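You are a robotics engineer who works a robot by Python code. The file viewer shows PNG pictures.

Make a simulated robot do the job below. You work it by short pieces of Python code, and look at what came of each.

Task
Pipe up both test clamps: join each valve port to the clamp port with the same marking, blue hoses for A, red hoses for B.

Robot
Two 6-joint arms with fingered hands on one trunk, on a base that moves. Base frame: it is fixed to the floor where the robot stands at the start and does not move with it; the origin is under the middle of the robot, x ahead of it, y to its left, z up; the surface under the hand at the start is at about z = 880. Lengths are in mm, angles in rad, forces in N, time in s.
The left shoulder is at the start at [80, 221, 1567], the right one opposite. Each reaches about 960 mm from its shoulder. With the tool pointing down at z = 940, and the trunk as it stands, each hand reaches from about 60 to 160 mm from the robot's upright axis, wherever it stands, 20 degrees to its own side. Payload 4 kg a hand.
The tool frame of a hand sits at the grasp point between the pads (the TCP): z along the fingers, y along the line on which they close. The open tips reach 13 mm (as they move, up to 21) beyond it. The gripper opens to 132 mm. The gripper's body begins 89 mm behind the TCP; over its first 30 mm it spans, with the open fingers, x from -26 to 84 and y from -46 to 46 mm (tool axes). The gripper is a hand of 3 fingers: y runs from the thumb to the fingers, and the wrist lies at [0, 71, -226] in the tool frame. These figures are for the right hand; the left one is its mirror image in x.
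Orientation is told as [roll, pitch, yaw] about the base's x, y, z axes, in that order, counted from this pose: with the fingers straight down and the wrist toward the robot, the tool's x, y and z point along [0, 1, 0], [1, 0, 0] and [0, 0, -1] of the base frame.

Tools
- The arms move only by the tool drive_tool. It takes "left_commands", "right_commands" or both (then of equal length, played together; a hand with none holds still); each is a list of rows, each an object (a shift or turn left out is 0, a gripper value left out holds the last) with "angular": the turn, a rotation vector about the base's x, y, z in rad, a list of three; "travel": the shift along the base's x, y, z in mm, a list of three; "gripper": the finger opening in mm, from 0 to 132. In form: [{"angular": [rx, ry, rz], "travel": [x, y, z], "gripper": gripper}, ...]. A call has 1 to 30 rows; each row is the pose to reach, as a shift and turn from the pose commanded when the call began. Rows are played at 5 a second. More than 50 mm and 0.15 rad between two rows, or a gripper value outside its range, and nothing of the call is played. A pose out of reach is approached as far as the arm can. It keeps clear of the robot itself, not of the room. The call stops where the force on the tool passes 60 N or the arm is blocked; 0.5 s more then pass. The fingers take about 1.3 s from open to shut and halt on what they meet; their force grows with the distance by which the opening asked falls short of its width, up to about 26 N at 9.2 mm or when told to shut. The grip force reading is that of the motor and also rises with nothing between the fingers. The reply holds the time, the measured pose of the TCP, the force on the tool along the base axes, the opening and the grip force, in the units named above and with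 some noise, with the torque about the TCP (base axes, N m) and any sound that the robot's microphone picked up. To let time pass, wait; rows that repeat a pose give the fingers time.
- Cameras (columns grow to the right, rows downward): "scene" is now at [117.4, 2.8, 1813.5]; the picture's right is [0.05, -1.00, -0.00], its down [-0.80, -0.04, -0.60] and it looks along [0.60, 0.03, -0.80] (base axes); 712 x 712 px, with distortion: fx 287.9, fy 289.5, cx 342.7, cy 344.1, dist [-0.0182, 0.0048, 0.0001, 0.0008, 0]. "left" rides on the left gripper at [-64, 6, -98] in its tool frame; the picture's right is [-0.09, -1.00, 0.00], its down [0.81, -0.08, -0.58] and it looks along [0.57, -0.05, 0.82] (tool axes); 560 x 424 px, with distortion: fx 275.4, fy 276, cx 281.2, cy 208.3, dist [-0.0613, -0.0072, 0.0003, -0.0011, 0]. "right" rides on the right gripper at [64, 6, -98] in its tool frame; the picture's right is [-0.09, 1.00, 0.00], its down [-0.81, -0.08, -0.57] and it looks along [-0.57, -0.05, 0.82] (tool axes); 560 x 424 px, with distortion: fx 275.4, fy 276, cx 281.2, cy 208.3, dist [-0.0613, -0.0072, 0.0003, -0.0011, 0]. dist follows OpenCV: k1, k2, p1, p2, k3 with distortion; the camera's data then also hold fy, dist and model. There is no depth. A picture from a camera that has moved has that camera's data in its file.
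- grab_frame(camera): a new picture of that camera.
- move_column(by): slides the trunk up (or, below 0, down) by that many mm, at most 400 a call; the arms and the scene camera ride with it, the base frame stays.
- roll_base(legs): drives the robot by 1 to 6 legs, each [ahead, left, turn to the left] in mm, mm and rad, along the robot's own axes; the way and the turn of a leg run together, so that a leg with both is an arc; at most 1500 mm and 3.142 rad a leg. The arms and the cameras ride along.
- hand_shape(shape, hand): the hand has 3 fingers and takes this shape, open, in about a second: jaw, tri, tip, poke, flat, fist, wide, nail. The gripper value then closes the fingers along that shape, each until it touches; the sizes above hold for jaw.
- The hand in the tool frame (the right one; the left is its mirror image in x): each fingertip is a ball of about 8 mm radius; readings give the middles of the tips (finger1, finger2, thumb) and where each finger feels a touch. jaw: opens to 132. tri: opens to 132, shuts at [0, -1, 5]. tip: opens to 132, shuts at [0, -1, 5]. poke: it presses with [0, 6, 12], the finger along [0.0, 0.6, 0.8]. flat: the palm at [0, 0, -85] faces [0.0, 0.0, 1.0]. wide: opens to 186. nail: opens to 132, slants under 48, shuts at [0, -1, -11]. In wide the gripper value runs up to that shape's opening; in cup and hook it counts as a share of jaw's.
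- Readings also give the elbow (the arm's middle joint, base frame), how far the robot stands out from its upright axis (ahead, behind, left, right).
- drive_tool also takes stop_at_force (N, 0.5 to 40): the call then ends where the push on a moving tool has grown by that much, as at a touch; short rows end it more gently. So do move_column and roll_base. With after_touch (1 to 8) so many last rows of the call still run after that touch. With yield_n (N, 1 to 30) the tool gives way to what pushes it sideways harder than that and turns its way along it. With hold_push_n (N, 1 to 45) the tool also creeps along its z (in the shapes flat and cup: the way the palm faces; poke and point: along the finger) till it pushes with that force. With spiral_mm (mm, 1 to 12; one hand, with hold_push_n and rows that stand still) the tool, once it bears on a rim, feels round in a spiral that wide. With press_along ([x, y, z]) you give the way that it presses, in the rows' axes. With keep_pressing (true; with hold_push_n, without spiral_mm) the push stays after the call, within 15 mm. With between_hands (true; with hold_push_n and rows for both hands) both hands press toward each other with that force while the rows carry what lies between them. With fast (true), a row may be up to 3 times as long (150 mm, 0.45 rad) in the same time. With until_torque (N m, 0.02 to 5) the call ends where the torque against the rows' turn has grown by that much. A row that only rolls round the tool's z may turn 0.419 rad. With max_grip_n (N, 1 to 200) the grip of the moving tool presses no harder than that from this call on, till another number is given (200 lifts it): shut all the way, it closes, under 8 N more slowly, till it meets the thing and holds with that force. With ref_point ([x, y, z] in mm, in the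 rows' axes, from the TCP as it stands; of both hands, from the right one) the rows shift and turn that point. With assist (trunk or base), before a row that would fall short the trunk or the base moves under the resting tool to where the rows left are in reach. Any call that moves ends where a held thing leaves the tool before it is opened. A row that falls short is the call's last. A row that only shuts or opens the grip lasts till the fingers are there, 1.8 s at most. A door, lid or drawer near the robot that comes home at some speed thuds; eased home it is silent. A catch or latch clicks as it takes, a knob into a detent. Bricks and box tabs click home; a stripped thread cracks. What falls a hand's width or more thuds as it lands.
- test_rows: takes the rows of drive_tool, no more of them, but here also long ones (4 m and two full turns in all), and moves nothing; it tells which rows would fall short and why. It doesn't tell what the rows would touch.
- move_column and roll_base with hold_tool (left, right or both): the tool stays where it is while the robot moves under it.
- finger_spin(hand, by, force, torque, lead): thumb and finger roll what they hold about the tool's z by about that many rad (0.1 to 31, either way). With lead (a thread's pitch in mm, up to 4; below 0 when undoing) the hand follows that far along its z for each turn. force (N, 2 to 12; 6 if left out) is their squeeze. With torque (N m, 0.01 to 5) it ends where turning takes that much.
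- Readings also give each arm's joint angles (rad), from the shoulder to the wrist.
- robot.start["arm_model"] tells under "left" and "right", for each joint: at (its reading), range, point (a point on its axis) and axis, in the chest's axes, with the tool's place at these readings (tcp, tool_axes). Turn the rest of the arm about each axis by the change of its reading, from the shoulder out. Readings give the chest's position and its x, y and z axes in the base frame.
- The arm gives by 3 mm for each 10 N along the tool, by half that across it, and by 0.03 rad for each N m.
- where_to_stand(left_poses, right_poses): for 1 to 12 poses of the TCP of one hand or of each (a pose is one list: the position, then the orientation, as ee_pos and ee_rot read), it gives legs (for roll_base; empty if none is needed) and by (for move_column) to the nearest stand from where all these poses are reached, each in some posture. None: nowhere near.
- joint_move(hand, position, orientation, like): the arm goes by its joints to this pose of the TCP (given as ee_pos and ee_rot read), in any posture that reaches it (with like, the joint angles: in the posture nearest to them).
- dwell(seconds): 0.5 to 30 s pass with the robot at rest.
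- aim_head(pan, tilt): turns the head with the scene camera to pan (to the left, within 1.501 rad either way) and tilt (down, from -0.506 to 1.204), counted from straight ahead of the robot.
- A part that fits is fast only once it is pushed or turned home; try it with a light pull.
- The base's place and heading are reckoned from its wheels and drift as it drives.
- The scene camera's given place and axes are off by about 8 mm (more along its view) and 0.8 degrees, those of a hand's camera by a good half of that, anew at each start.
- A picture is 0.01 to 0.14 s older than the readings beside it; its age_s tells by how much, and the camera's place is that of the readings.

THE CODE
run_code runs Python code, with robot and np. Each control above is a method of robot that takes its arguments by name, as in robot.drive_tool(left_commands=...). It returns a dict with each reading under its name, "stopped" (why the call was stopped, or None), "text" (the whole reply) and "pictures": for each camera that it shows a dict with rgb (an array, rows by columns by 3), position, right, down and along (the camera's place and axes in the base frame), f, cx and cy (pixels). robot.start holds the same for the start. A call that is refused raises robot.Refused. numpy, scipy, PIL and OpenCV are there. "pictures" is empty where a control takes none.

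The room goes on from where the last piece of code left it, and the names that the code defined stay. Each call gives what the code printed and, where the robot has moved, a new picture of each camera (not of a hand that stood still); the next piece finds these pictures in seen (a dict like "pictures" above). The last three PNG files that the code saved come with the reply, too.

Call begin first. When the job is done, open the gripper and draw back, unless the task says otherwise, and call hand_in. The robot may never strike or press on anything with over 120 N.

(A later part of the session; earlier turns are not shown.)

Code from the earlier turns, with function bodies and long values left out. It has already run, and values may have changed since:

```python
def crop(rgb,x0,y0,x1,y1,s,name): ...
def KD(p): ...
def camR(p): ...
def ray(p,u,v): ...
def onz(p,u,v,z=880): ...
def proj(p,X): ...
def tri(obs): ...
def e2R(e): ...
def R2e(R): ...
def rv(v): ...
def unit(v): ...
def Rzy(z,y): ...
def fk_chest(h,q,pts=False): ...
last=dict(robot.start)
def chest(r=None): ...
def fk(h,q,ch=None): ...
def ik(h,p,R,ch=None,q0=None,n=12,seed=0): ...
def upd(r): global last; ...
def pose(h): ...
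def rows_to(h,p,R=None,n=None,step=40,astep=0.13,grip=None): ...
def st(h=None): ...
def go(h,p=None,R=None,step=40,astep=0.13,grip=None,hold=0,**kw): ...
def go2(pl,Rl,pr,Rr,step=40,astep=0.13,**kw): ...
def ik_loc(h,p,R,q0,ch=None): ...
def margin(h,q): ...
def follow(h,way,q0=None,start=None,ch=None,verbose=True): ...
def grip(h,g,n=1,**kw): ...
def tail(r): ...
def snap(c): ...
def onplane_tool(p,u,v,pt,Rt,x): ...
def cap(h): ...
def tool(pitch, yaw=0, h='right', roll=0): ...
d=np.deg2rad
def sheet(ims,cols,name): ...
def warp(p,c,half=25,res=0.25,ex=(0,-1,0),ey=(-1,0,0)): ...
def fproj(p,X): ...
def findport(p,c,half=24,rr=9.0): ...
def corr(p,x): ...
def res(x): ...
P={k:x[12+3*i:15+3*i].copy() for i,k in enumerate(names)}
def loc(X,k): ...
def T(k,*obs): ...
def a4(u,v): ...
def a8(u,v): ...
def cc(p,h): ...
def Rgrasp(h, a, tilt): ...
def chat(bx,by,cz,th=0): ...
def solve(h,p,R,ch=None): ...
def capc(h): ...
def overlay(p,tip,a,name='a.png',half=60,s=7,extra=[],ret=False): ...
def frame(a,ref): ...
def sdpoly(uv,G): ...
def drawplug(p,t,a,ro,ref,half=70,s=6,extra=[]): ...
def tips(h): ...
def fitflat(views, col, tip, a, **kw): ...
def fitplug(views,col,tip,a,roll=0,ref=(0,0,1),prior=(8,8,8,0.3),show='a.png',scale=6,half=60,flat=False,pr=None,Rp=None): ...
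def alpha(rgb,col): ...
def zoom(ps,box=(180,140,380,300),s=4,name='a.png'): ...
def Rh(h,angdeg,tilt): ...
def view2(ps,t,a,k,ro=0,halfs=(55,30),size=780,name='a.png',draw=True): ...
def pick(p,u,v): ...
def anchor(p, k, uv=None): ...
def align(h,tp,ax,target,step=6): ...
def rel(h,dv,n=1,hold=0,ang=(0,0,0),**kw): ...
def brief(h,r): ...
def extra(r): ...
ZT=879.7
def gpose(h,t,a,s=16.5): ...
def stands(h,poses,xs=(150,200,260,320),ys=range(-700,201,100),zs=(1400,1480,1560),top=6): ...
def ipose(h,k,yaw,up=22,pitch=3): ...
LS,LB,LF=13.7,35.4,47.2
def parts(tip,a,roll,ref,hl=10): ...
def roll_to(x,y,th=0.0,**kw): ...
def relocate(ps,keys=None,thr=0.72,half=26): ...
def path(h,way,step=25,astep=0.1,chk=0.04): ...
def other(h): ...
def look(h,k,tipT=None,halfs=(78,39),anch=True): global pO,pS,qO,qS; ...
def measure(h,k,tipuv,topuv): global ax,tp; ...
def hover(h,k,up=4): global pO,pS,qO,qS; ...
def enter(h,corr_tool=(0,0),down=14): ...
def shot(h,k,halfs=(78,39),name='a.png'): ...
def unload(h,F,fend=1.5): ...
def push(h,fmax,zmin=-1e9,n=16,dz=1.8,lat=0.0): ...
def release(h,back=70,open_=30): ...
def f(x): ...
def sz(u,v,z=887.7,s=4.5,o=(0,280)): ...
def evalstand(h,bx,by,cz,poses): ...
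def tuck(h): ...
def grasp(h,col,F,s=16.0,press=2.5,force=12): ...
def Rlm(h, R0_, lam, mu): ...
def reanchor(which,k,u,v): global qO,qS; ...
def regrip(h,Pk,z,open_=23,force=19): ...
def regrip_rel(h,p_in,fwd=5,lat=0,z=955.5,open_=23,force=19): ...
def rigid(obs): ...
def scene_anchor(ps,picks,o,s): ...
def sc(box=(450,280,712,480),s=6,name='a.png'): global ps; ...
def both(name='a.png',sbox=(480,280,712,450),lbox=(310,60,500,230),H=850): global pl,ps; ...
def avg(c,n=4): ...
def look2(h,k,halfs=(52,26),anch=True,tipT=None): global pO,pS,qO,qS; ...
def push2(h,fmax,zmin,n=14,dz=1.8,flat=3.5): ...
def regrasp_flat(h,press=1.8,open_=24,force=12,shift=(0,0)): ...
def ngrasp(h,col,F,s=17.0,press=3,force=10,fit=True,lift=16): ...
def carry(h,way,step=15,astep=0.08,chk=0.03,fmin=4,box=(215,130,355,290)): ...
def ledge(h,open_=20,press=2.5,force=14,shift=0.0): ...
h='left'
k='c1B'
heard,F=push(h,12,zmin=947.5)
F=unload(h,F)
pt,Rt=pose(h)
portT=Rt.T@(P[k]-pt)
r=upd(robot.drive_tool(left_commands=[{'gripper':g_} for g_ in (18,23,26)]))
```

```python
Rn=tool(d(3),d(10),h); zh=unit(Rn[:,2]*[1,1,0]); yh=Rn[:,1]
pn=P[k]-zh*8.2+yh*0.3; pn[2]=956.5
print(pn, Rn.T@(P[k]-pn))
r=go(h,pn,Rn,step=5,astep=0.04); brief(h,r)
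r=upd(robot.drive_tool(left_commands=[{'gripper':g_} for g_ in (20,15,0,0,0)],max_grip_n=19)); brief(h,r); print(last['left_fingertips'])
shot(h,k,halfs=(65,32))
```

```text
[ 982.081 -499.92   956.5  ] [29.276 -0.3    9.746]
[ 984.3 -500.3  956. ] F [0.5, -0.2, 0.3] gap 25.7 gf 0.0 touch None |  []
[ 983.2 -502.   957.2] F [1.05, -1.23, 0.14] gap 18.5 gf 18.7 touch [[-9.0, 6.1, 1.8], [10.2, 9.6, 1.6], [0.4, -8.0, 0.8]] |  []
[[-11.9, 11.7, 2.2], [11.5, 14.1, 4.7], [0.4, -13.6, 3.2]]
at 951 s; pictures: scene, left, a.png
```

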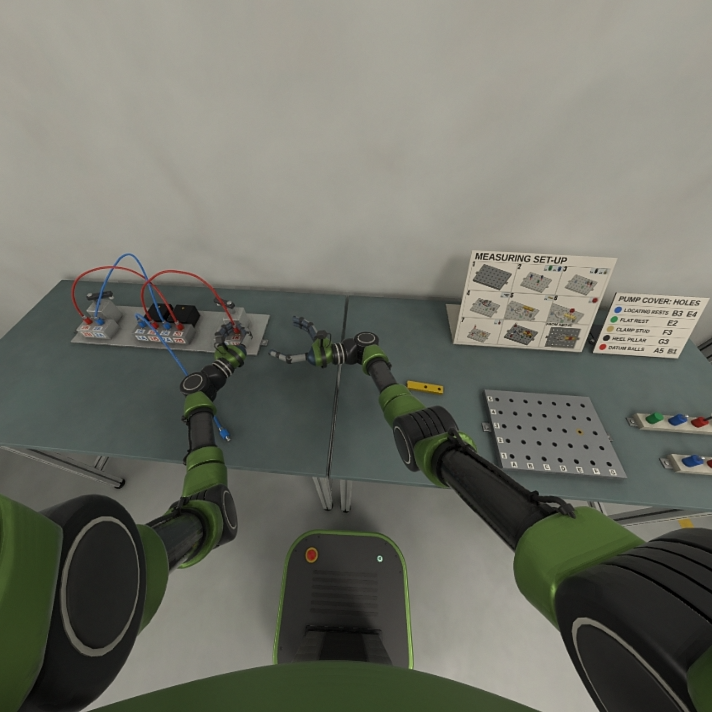

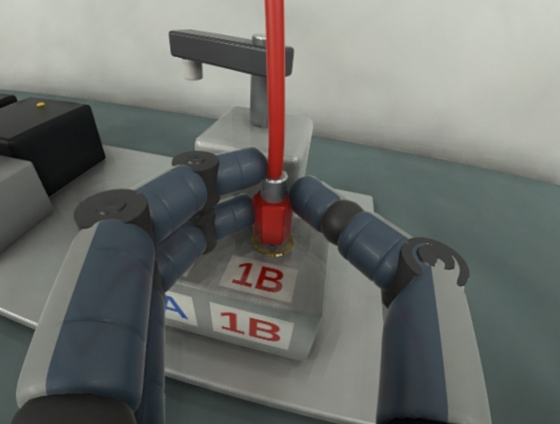

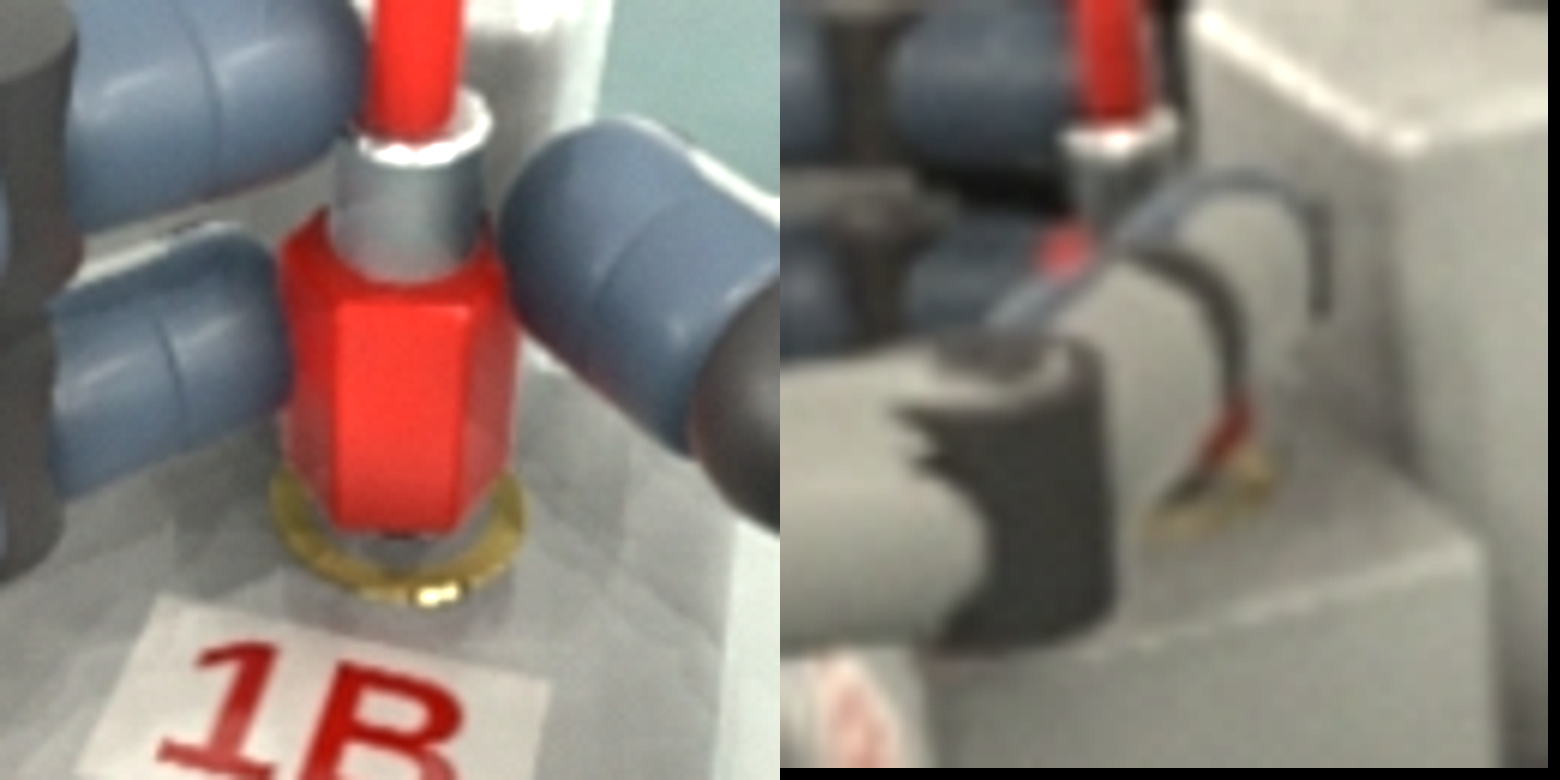

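```python
heard,F=push2(h,20,zmin=947.5); print(heard,F)
shot(h,k,halfs=(65,32))
```

```text
[ 983.4 -501.9  957.1] F [1.01, -1.83, 1.54] gap 18.5 gf 19.0 touch [[-9.8, 6.8, 2.4], [11.0, 10.2, 1.8], [0.4, -7.7, 0.2]] |  []
[ 983.4 -501.9  956.8] F [1.78, -2.56, 4.82] gap 18.5 gf 19.1 touch [[-9.7, 6.7, 1.9], [10.5, 10.3, 1.9], [0.6, -7.9, 0.9]] |  []
[ 984.2 -502.   956.2] F [2.17, -2.57, 7.54] gap 18.5 gf 19.2 touch [[-9.5, 7.4, 1.6], [10.6, 10.3, 2.6], [-0.3, -8.0, 2.0]] |  []
[ 984.2 -502.2  955.9] F [1.19, -0.68, 10.36] gap 18.5 gf 19.0 touch [[-10.9, 6.4, 1.3], [11.3, 9.5, 1.8], [0.0, -8.3, 1.3]] |  []
[ 984.  -502.7  954.8] F [0.99, -1.51, 13.15] gap 18.5 gf 18.4 touch [[-10.9, 6.2, 2.3], [11.1, 10.2, 1.0], [-0.4, -8.4, 1.1]] |  []
[ 984.6 -502.8  951.4] F [0.82, -2.13, 11.13] gap 18.6 gf 19.4 touch [[-10.6, 6.6, 2.1], [10.5, 9.8, 0.9], [0.1, -7.8, 0.9]] |  [('heard', 'snap')]
snap [ 0.82 -2.13 11.13]
at 956 s; pictures: scene, left, a.png
```

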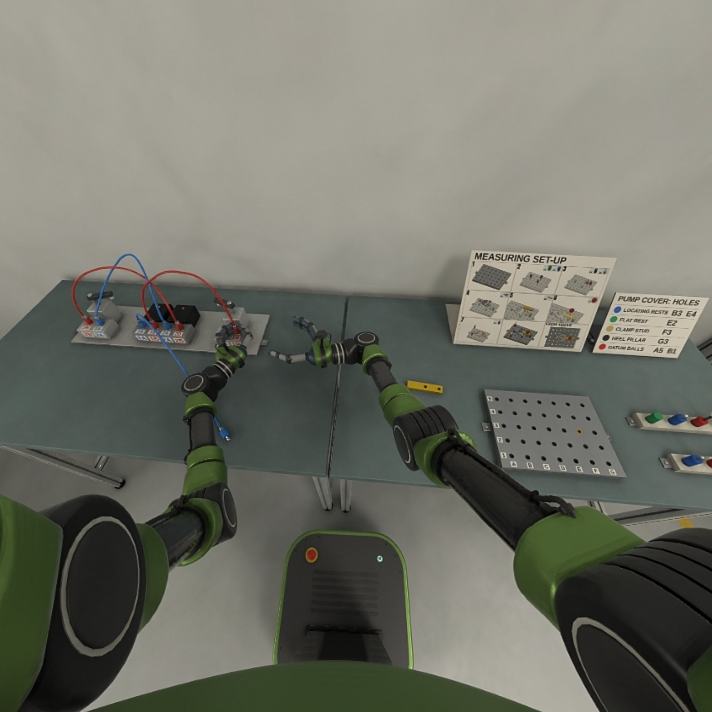

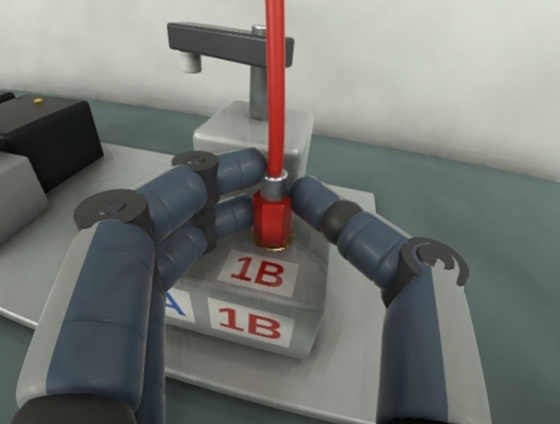

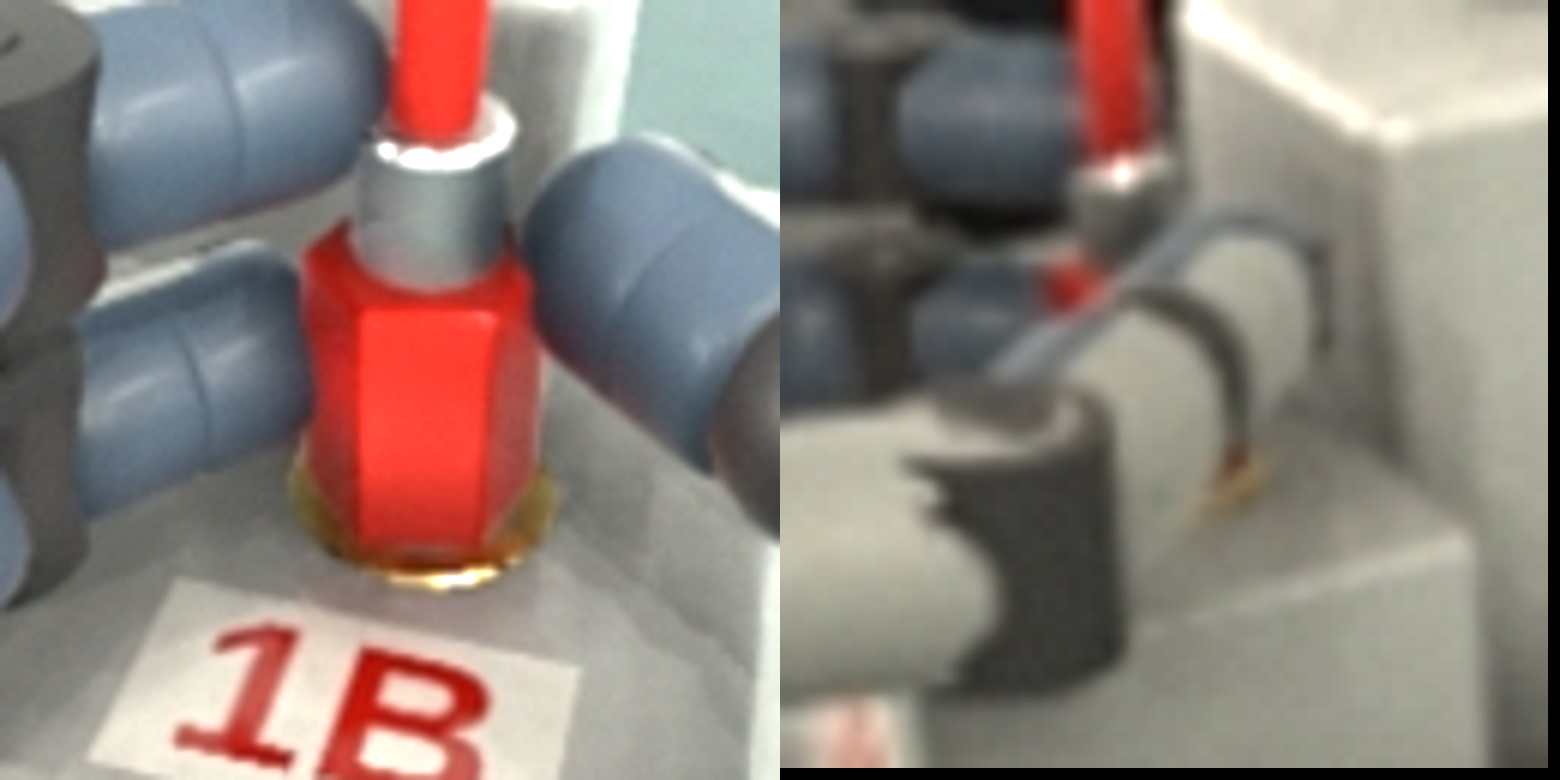

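```python
heard,F=push2(h,16,zmin=947.5,n=3); print(heard,F)
F=unload(h,F,3)
r=upd(robot.drive_tool(left_commands=[{'gripper':g_} for g_ in (23,28,28)])); brief(h,r)
r=rel(h,[0,0,4]); r=rel(h,-zh*55,n=5); brief(h,r)
shot(h,k,halfs=(65,32))
```

```text
[ 984.6 -503.   951. ] F [0.53, -1.8, 11.91] gap 18.6 gf 19.0 touch [[-11.1, 7.0, 1.8], [11.2, 10.1, 1.6], [-0.4, -7.9, 1.1]] |  []
[ 984.2 -502.3  950.6] F [1.21, -1.86, 15.34] gap 18.6 gf 19.2 touch [[-12.1, 6.5, 1.9], [10.6, 10.4, 0.8], [0.0, -7.4, 0.9]] |  []
[ 986.3 -503.8  949.5] F [2.78, -2.61, 14.75] gap 18.1 gf 19.2 touch [[-12.3, 6.3, 2.2], [12.6, 9.7, 1.0], [0.0, -8.6, -0.5]] |  []
False [ 2.78 -2.61 14.75]
[ 986.4 -503.8  949.6] F [3.03, -2.29, 12.6] gap 17.8 gf 19.2 touch [[-11.6, 6.0, 1.5], [12.2, 10.4, 1.4], [0.1, -8.8, 0.5]] |  []
[ 986.4 -503.8  950. ] F [3.87, -2.11, 6.57] gap 17.8 gf 19.2 touch [[-12.2, 6.1, 1.8], [11.8, 9.5, 0.4], [-0.7, -8.3, -0.5]] |  []
[ 985.1 -501.5  949.4] F [3.95, -2.3, 2.98] gap 17.8 gf 19.2 touch [[-12.3, 6.3, 1.2], [11.7, 9.2, 1.2], [-0.2, -8.4, 0.6]] |  []
[ 985.4 -501.5  949.3] F [0.44, -1.01, 0.71] gap 27.0 gf 0.1 touch None |  []
[ 929.2 -511.7  952.6] F [0.2, -1.0, 0.5] gap 27.9 gf 0.1 touch None |  []
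at 965 s; pictures: scene, left, a.png
```

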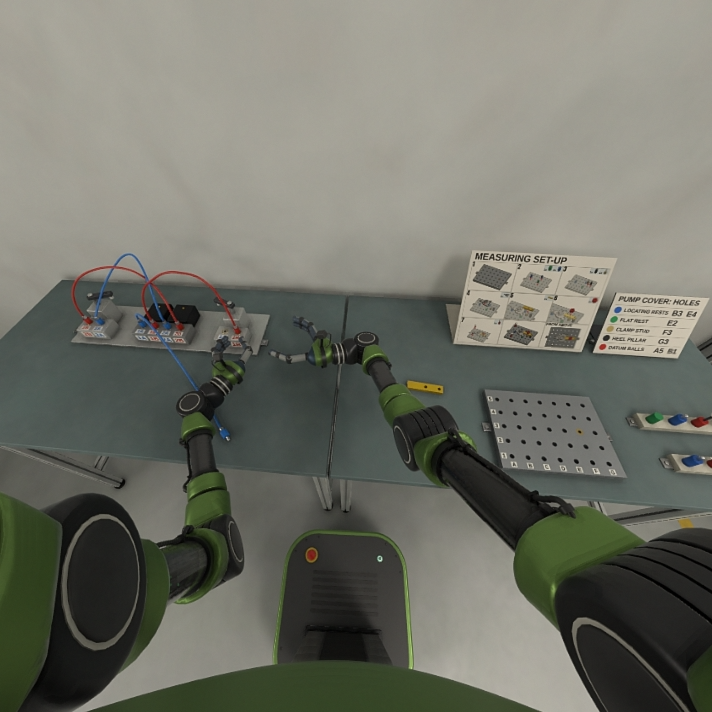

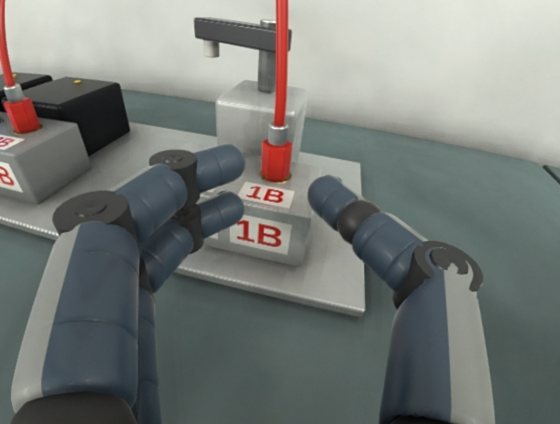

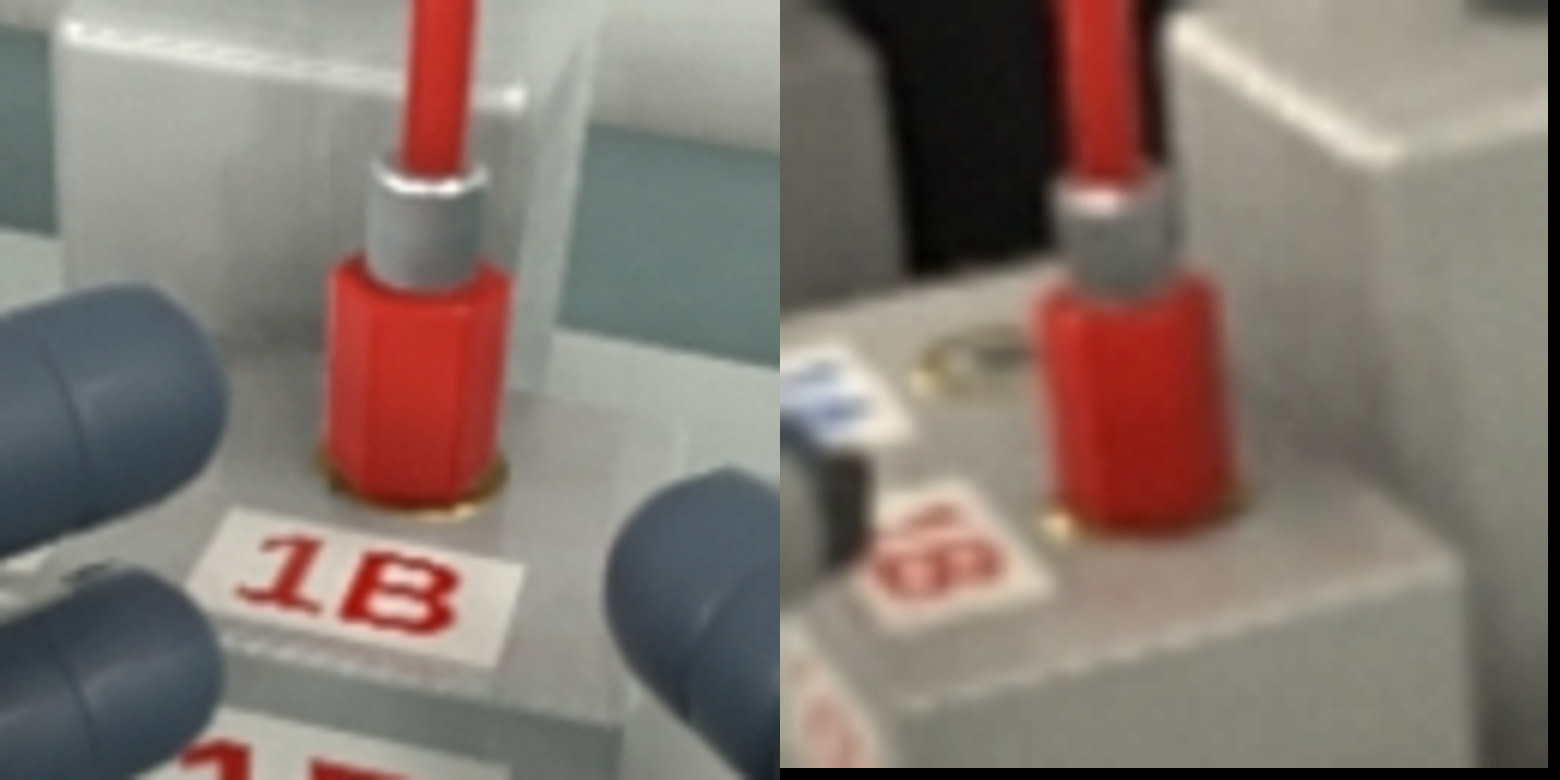

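```python
g,Rg=gpose(h,[645,-563,ZT+8],[np.cos(d(-133)),np.sin(d(-133)),0])
print(g)
way=[([880,-525,1010],tool(d(10),d(12),h)),([760,-535,1020],Rh(h,-150,-40)),(g+[0,0,90],Rg)]
o=follow(h,way+[(g,Rg)])
k='c1A'
ph,Rhov=ipose(h,k,-15,up=22,pitch=3)
o2=follow(h,[([730,-500,906],Rh(h,-138,0)),([800,-470,908],Rh(h,-145,-8)),([850,-455,945],Rh(h,-160,-44)),([895,-445,980],Rh(h,-175,-66)),([930,-440,995],Rh(h,-190,-82)),(ph,Rhov),(ph-[0,0,36],Rhov)],q0=o[-1][0],start=(g,Rg))
```

```text
[ 665.596 -540.913  895.   ]
left [ 880. -525. 1010.] q [ 0.483 -0.107  0.     1.859  1.298 -1.033  0.41 ] margin 0.71 err 0.0 maxstep 0.23
left [ 760. -535. 1020.] q [ 0.424 -0.162  0.     2.352  0.641 -1.465  1.577] margin 0.21 err 0.0 maxstep 0.23
left [ 665.596 -540.913  985.   ] q [ 0.559 -0.031  0.     2.28   0.727 -1.935  2.203] margin 0.07 err 0.0 maxstep 0.12
left [ 665.596 -540.913  895.   ] q [ 0.559 -0.138  0.     2.102  0.678 -1.717  2.012] margin 0.18 err 0.0 maxstep 0.11
left [ 730. -500.  906.] q [ 0.562  0.085  0.     1.893  0.704 -1.781  1.956] margin 0.23 err 0.0 maxstep 0.11
left [ 800. -470.  908.] q [ 0.533  0.219  0.     1.72   0.692 -1.704  1.768] margin 0.26 err 0.0 maxstep 0.10
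left [ 850. -455.  945.] q [ 0.579  0.067  0.     1.842  0.862 -1.408  1.123] margin 0.36 err 0.0 maxstep 0.15
left [ 895. -445.  980.] q [ 0.669  0.138  0.     1.649  1.204 -1.419  0.562] margin 0.59 err 0.0 maxstep 0.14
left [ 930. -440.  995.] q [ 0.715  0.331  0.     1.255  1.462 -1.603  0.102] margin 0.40 err 0.0 maxstep 0.16
left [ 982.639 -452.331  981.732] q [ 0.65   0.533  0.     0.84   1.52  -1.61  -0.166] margin 0.40 err 0.0 maxstep 0.23
left [ 982.639 -452.331  945.732] q [ 0.65   0.609  0.     0.595  1.514 -1.601 -0.335] margin 0.41 err 0.0 maxstep 0.24
at 965 s; pictures: none, as the robot has not moved
```

```python
r=upd(robot.drive_tool(left_commands=[{'gripper':36}]*2))
way=[([880,-525,1010],tool(d(10),d(12),h)),([770,-535,1005],Rh(h,-150,-40)),(g+[0,0,65],Rg)]
r=path(h,way,step=30,astep=0.11)
p=capc(h); F6=fitflat([p],'blue',[645,-563,ZT+8],[np.cos(d(-133)),np.sin(d(-133)),0],show='b.png'); print(F6)
```

```text
left [ 880. -525. 1010.] q [ 0.483 -0.107  0.     1.859  1.298 -1.033  0.41 ] margin 0.71 err 0.0 maxstep 0.23
left [ 770. -535. 1005.] q [ 0.41  -0.159  0.     2.299  0.635 -1.418  1.557] margin 0.27 err 0.0 maxstep 0.22
left [ 665.596 -540.913  960.   ] q [ 0.559 -0.069  0.     2.236  0.708 -1.874  2.146] margin 0.13 err 0.0 maxstep 0.12
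[ 666.7 -540.   959.3] F [-0.5, 0.2, 0.4] gap 36.1 gf 0.0 touch None |  []
(array([ 645.251, -558.724,  887.682]), array([-0.685, -0.728, -0.   ]), np.float64(-0.003624503627228118), 0.08558020502323006)
at 972 s; pictures: scene, left, b.png
```

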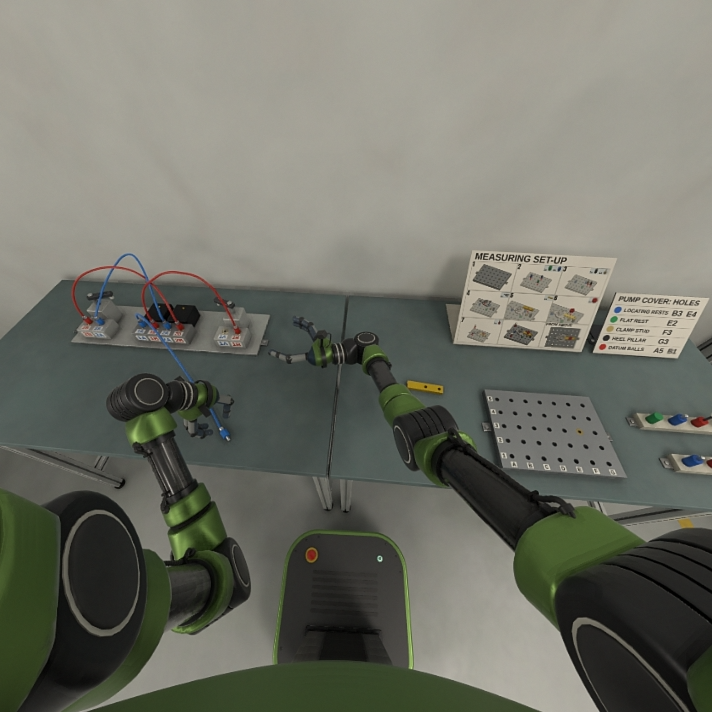

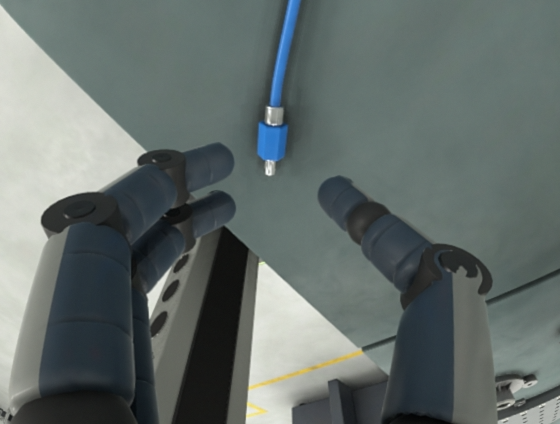

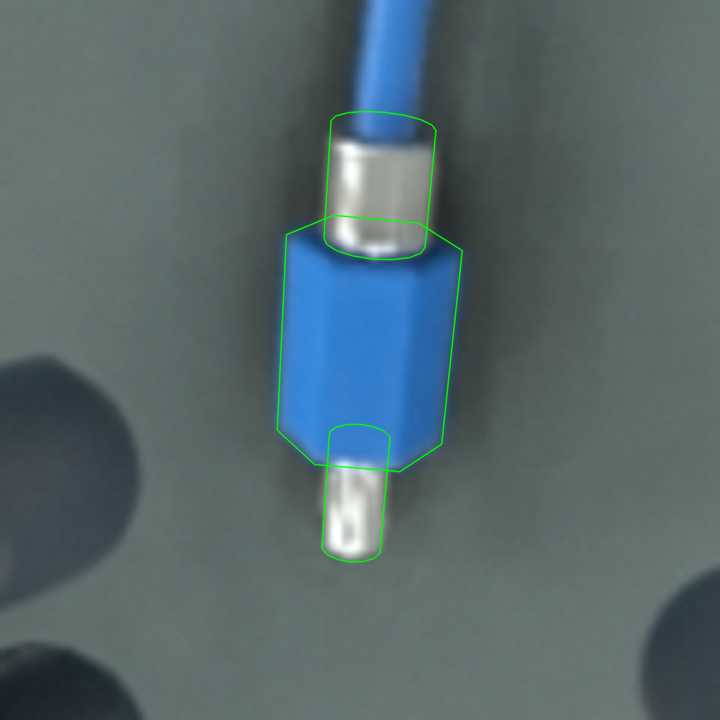

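```python
F6=grasp(h,'blue',F6,s=16.5,press=2.8)
```

```text
fit (array([ 645.087, -559.637,  887.657]), array([-0.687, -0.726, -0.   ]), np.float64(-0.00451146378335094), 0.0966439753316183)
[ 666.  -537.9  894.9] F [-0.6, 0.3, 0.4] gap 27.4 gf 0.0 touch None | stopped in row 10 (left hand): the force on the tool changed by as muc []
[[-12.1, 22.1, 4.3], [11.6, 21.1, 5.0], [0.6, -22.2, 3.9]]
offset in tool [-0.038  0.253 -0.1  ]
[ 666.9 -536.4  894.1] F [0.11, 0.37, 2.15] gap 22.4 gf 0.0 touch [[-12.6, 16.4, 14.2], [9.1, 15.6, 13.3], [-1.8, -18.7, 13.9]] |  []
[[-11.4, 17.6, 4.4], [12.6, 18.1, 5.6], [0.1, -18.2, 3.6]]
[ 667.1 -537.7  894.7] F [-0.23, -0.05, 3.98] gap 11.1 gf 12.0 touch [[-12.1, 6.1, 6.2], [10.7, 8.9, 8.3], [-0.6, -8.5, 6.8]] |  []
[[-11.9, 12.3, 4.3], [12.6, 13.7, 6.0], [0.5, -14.4, 4.7]]
[ 666.5 -537.7  913. ] F [0.8, -0.7, 0.2] gap 11.0 gf 11.9 touch [[-11.4, 6.0, 5.9], [11.1, 9.0, 7.5], [-0.2, -7.8, 6.7]] |  []
[[-11.9, 12.3, 4.3], [12.6, 13.7, 6.0], [0.5, -14.4, 4.7]]
at 980 s; pictures: scene, left, b.png, a.png
```

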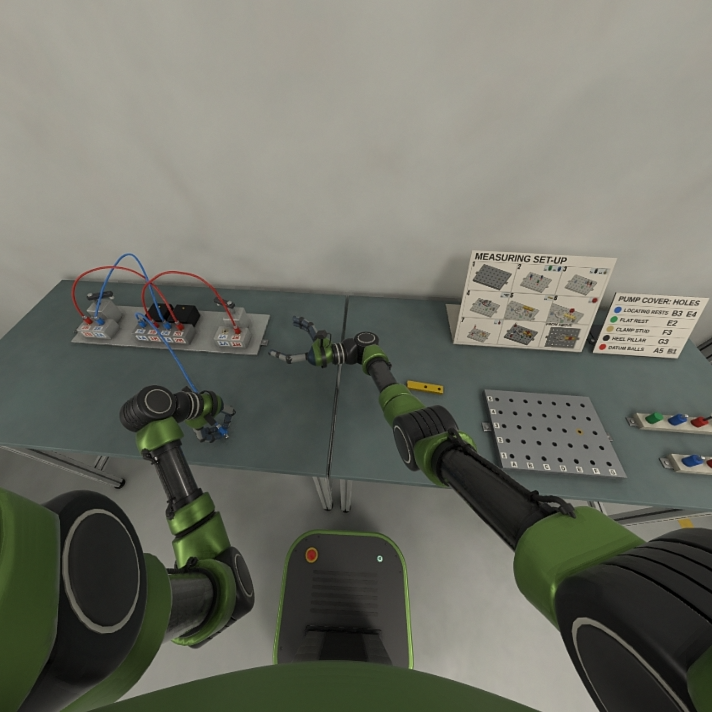

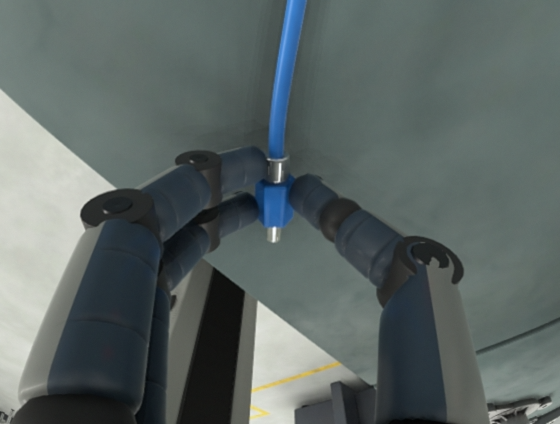

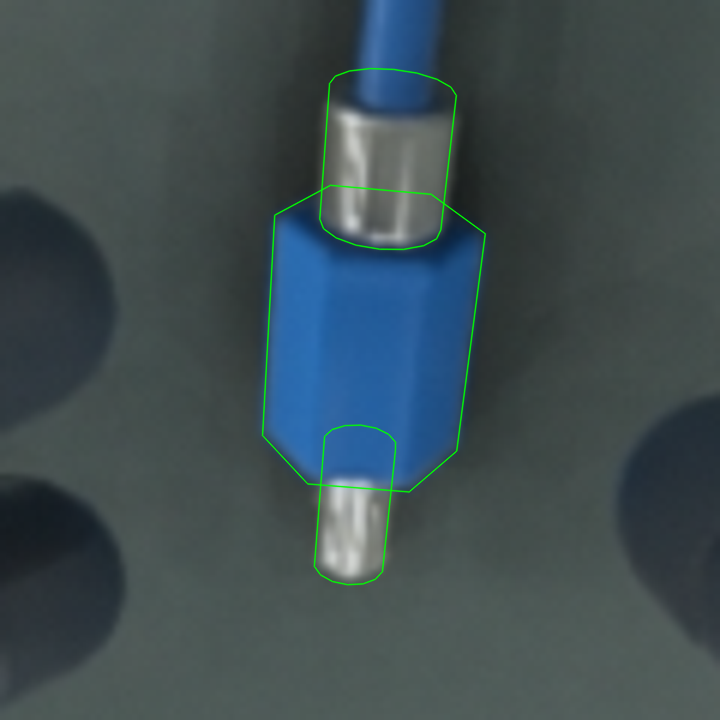

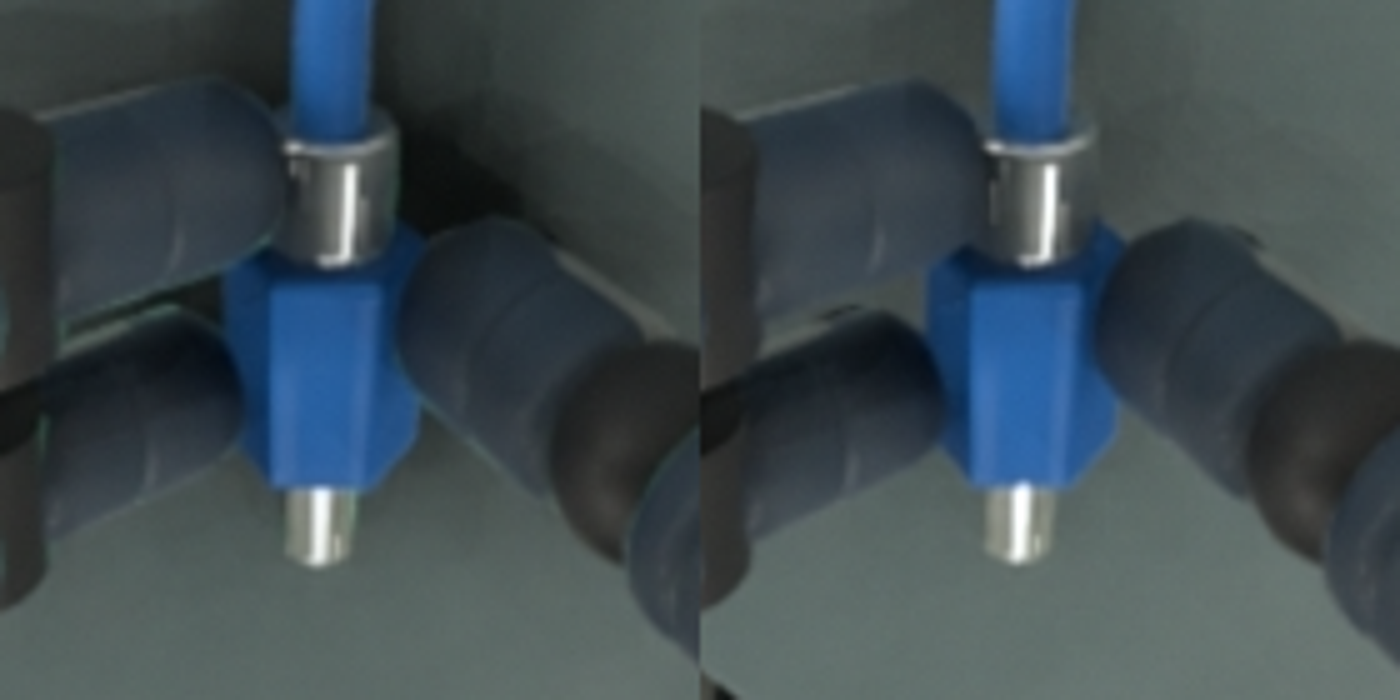

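```python
way=[([700,-512,906],Rh(h,-136,0)),([740,-488,906],Rh(h,-141,0))]
r=carry(h,way,step=10,astep=0.05)
both(H=700,sbox=(60,230,330,440),lbox=(150,0,420,260))
```

```text
left [ 700. -512.  906.] q [ 0.581 -0.003  0.     1.995  0.702 -1.783  1.977] margin 0.22 err 0.0 maxstep 0.14
left [ 740. -488.  906.] q [ 0.578  0.132  0.     1.835  0.718 -1.814  1.9  ] margin 0.19 err 0.0 maxstep 0.16
[ 699.2 -511.4  905.1] F [0.5, 0.0, 0.2] gap 11.0 gf 12.4 touch [[-11.7, 6.9, 5.7], [11.5, 8.9, 7.5], [-0.1, -8.4, 7.0]] |  []
[ 740.6 -488.9  905.3] F [0.5, 0.5, -0.7] gap 11.1 gf 12.0 touch [[-11.6, 5.5, 6.5], [10.8, 9.4, 7.0], [0.1, -7.6, 7.4]] |  []
at 983 s; pictures: scene, left, c.png, a.png
```

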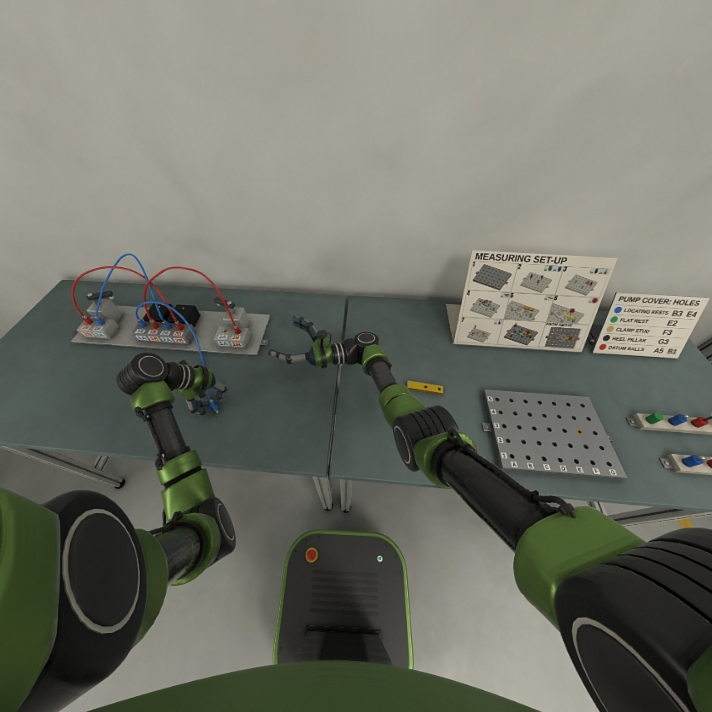

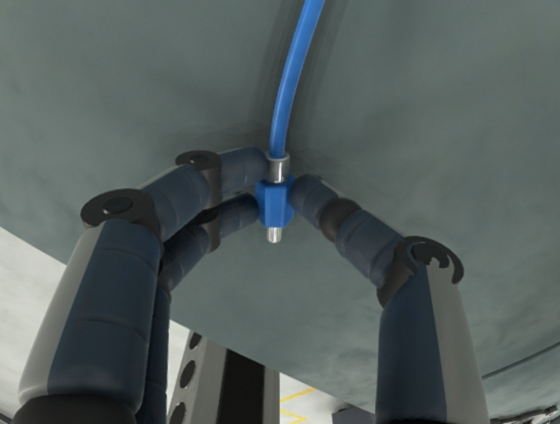

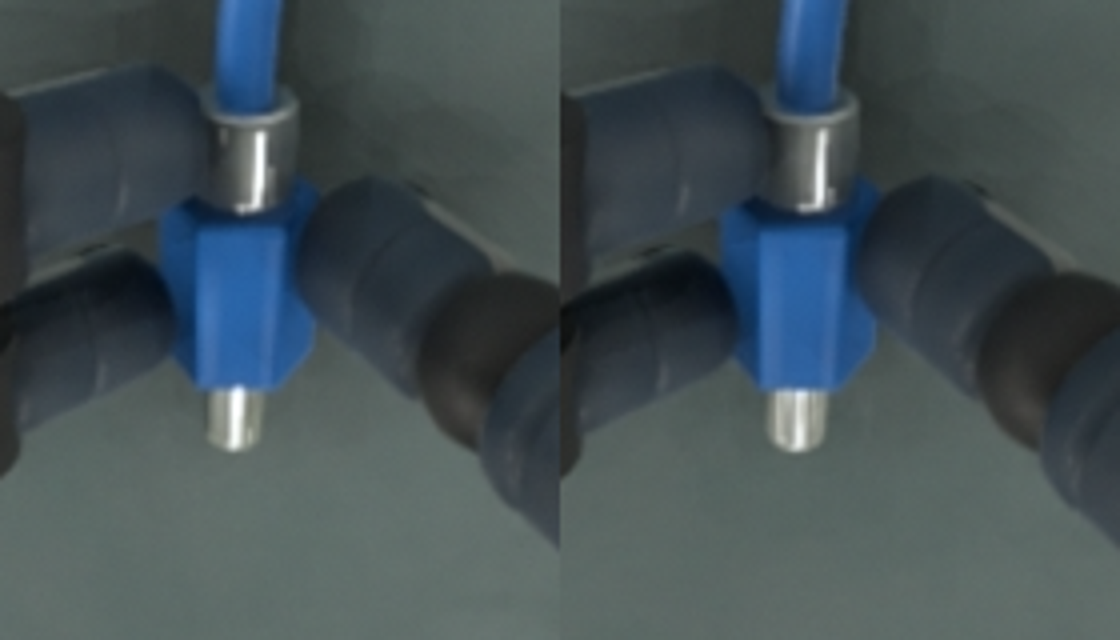

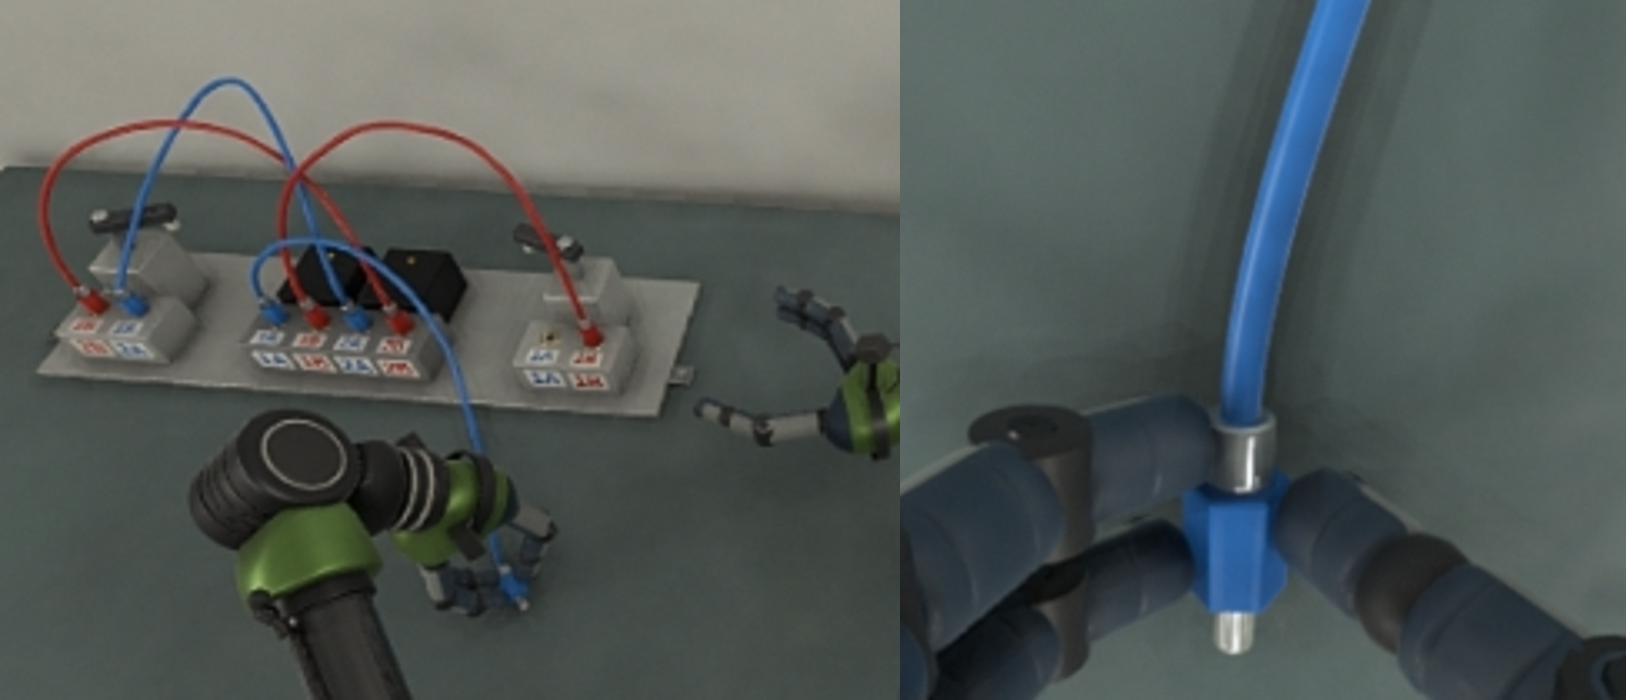

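```python
way=[([775,-472,908],Rh(h,-150,-8)),([805,-462,918],Rh(h,-158,-24))]
r=carry(h,way,step=10,astep=0.05)
both(H=700,sbox=(60,230,330,440),lbox=(150,0,420,260))
```

```text
left [ 775. -472.  908.] q [ 0.569  0.177  0.     1.778  0.723 -1.79   1.69 ] margin 0.21 err 0.0 maxstep 0.11
left [ 805. -462.  918.] q [ 0.585  0.125  0.     1.822  0.769 -1.67   1.398] margin 0.26 err 0.0 maxstep 0.10
[ 775.1 -471.2  908.4] F [1.0, 0.1, 0.3] gap 11.1 gf 11.9 touch [[-12.7, 5.9, 7.6], [10.9, 9.3, 6.2], [-0.3, -8.0, 6.8]] |  []
[ 805.1 -461.1  918.4] F [0.2, -0.4, 0.1] gap 11.1 gf 11.7 touch [[-12.1, 6.3, 6.1], [11.1, 9.1, 6.1], [-0.2, -7.2, 6.7]] |  []
at 987 s; pictures: scene, left, c.png, a.png
```

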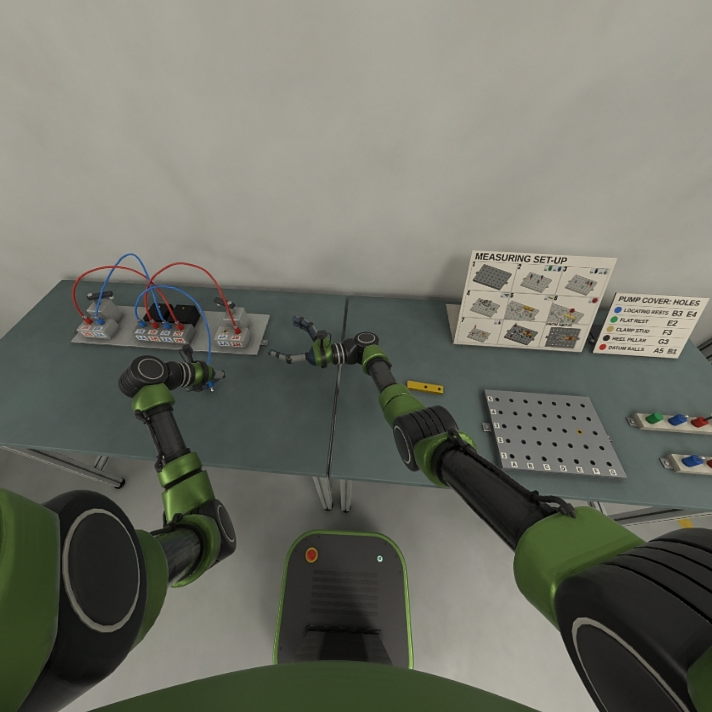

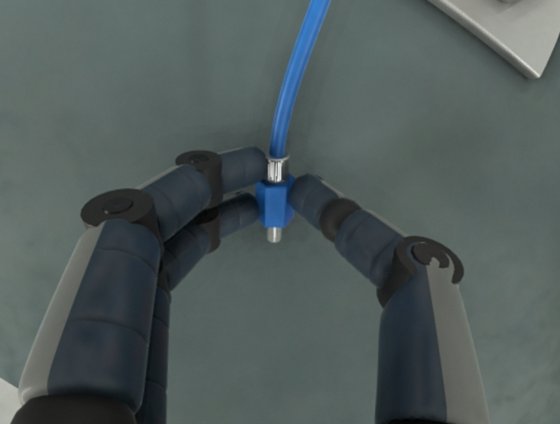

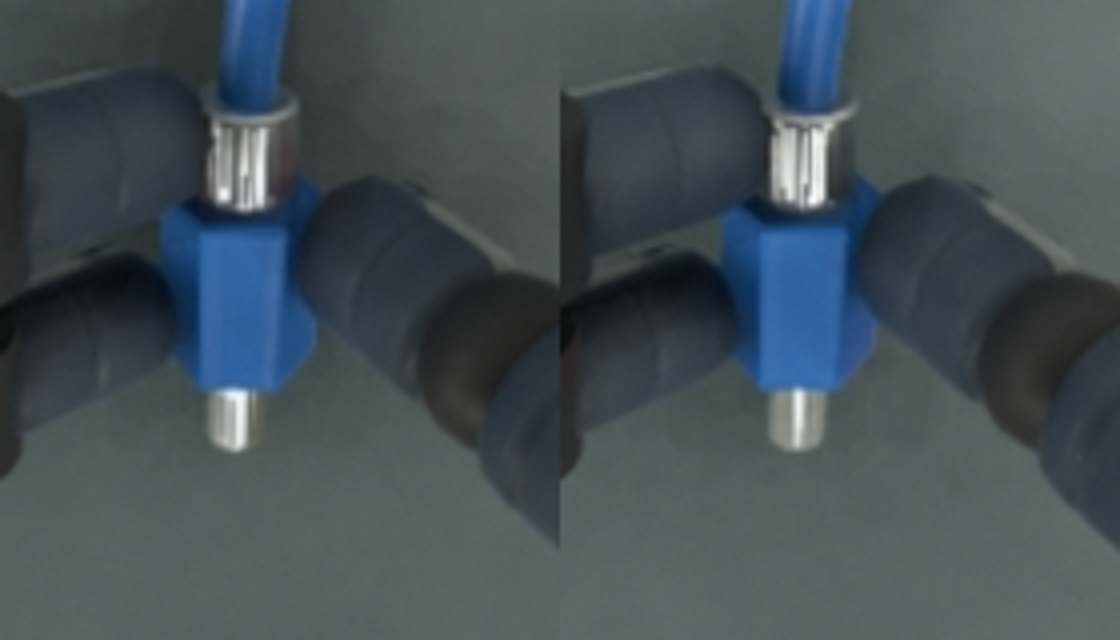

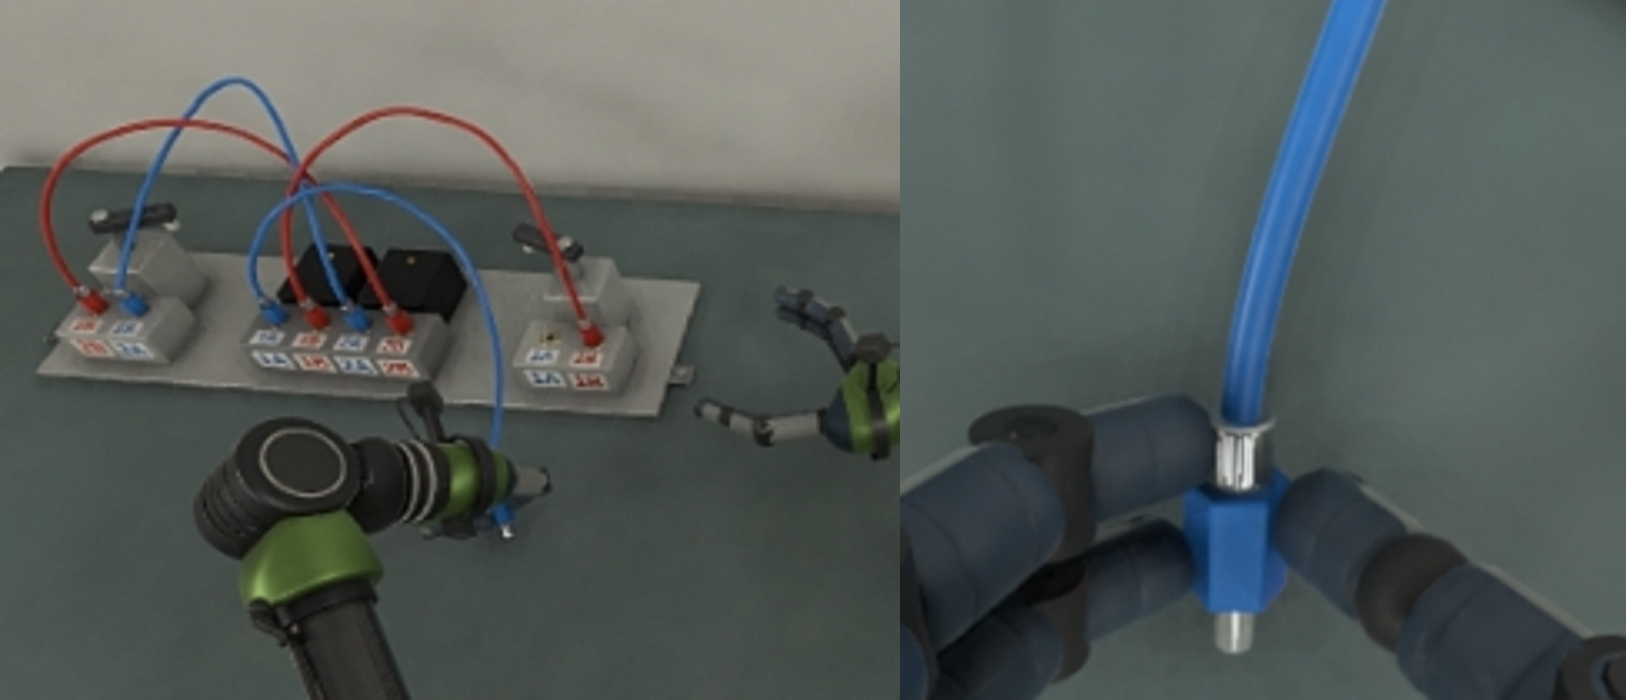

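```python
way=[([835,-455,945],Rh(h,-167,-45)),([880,-448,980],Rh(h,-178,-67))]
r=carry(h,way,step=10,astep=0.06)
both(H=700,sbox=(60,230,330,440),lbox=(150,0,420,260))
```

```text
left [ 835. -455.  945.] q [ 0.646  0.063  0.     1.839  0.942 -1.533  0.995] margin 0.39 err 0.0 maxstep 0.14
left [ 880. -448.  980.] q [ 0.707  0.123  0.     1.66   1.239 -1.493  0.514] margin 0.50 err 0.0 maxstep 0.17
[ 835.2 -456.6  943.8] F [-0.2, 0.4, 0.2] gap 11.0 gf 11.8 touch [[-12.4, 6.1, 7.8], [10.9, 8.6, 7.1], [-0.1, -9.6, 7.1]] |  []
[ 879.8 -447.3  981.4] F [0.0, -0.5, 0.3] gap 11.0 gf 12.0 touch [[-12.4, 5.9, 7.9], [11.8, 8.0, 7.1], [-0.1, -9.3, 7.0]] |  []
at 991 s; pictures: scene, left, c.png, a.png
```

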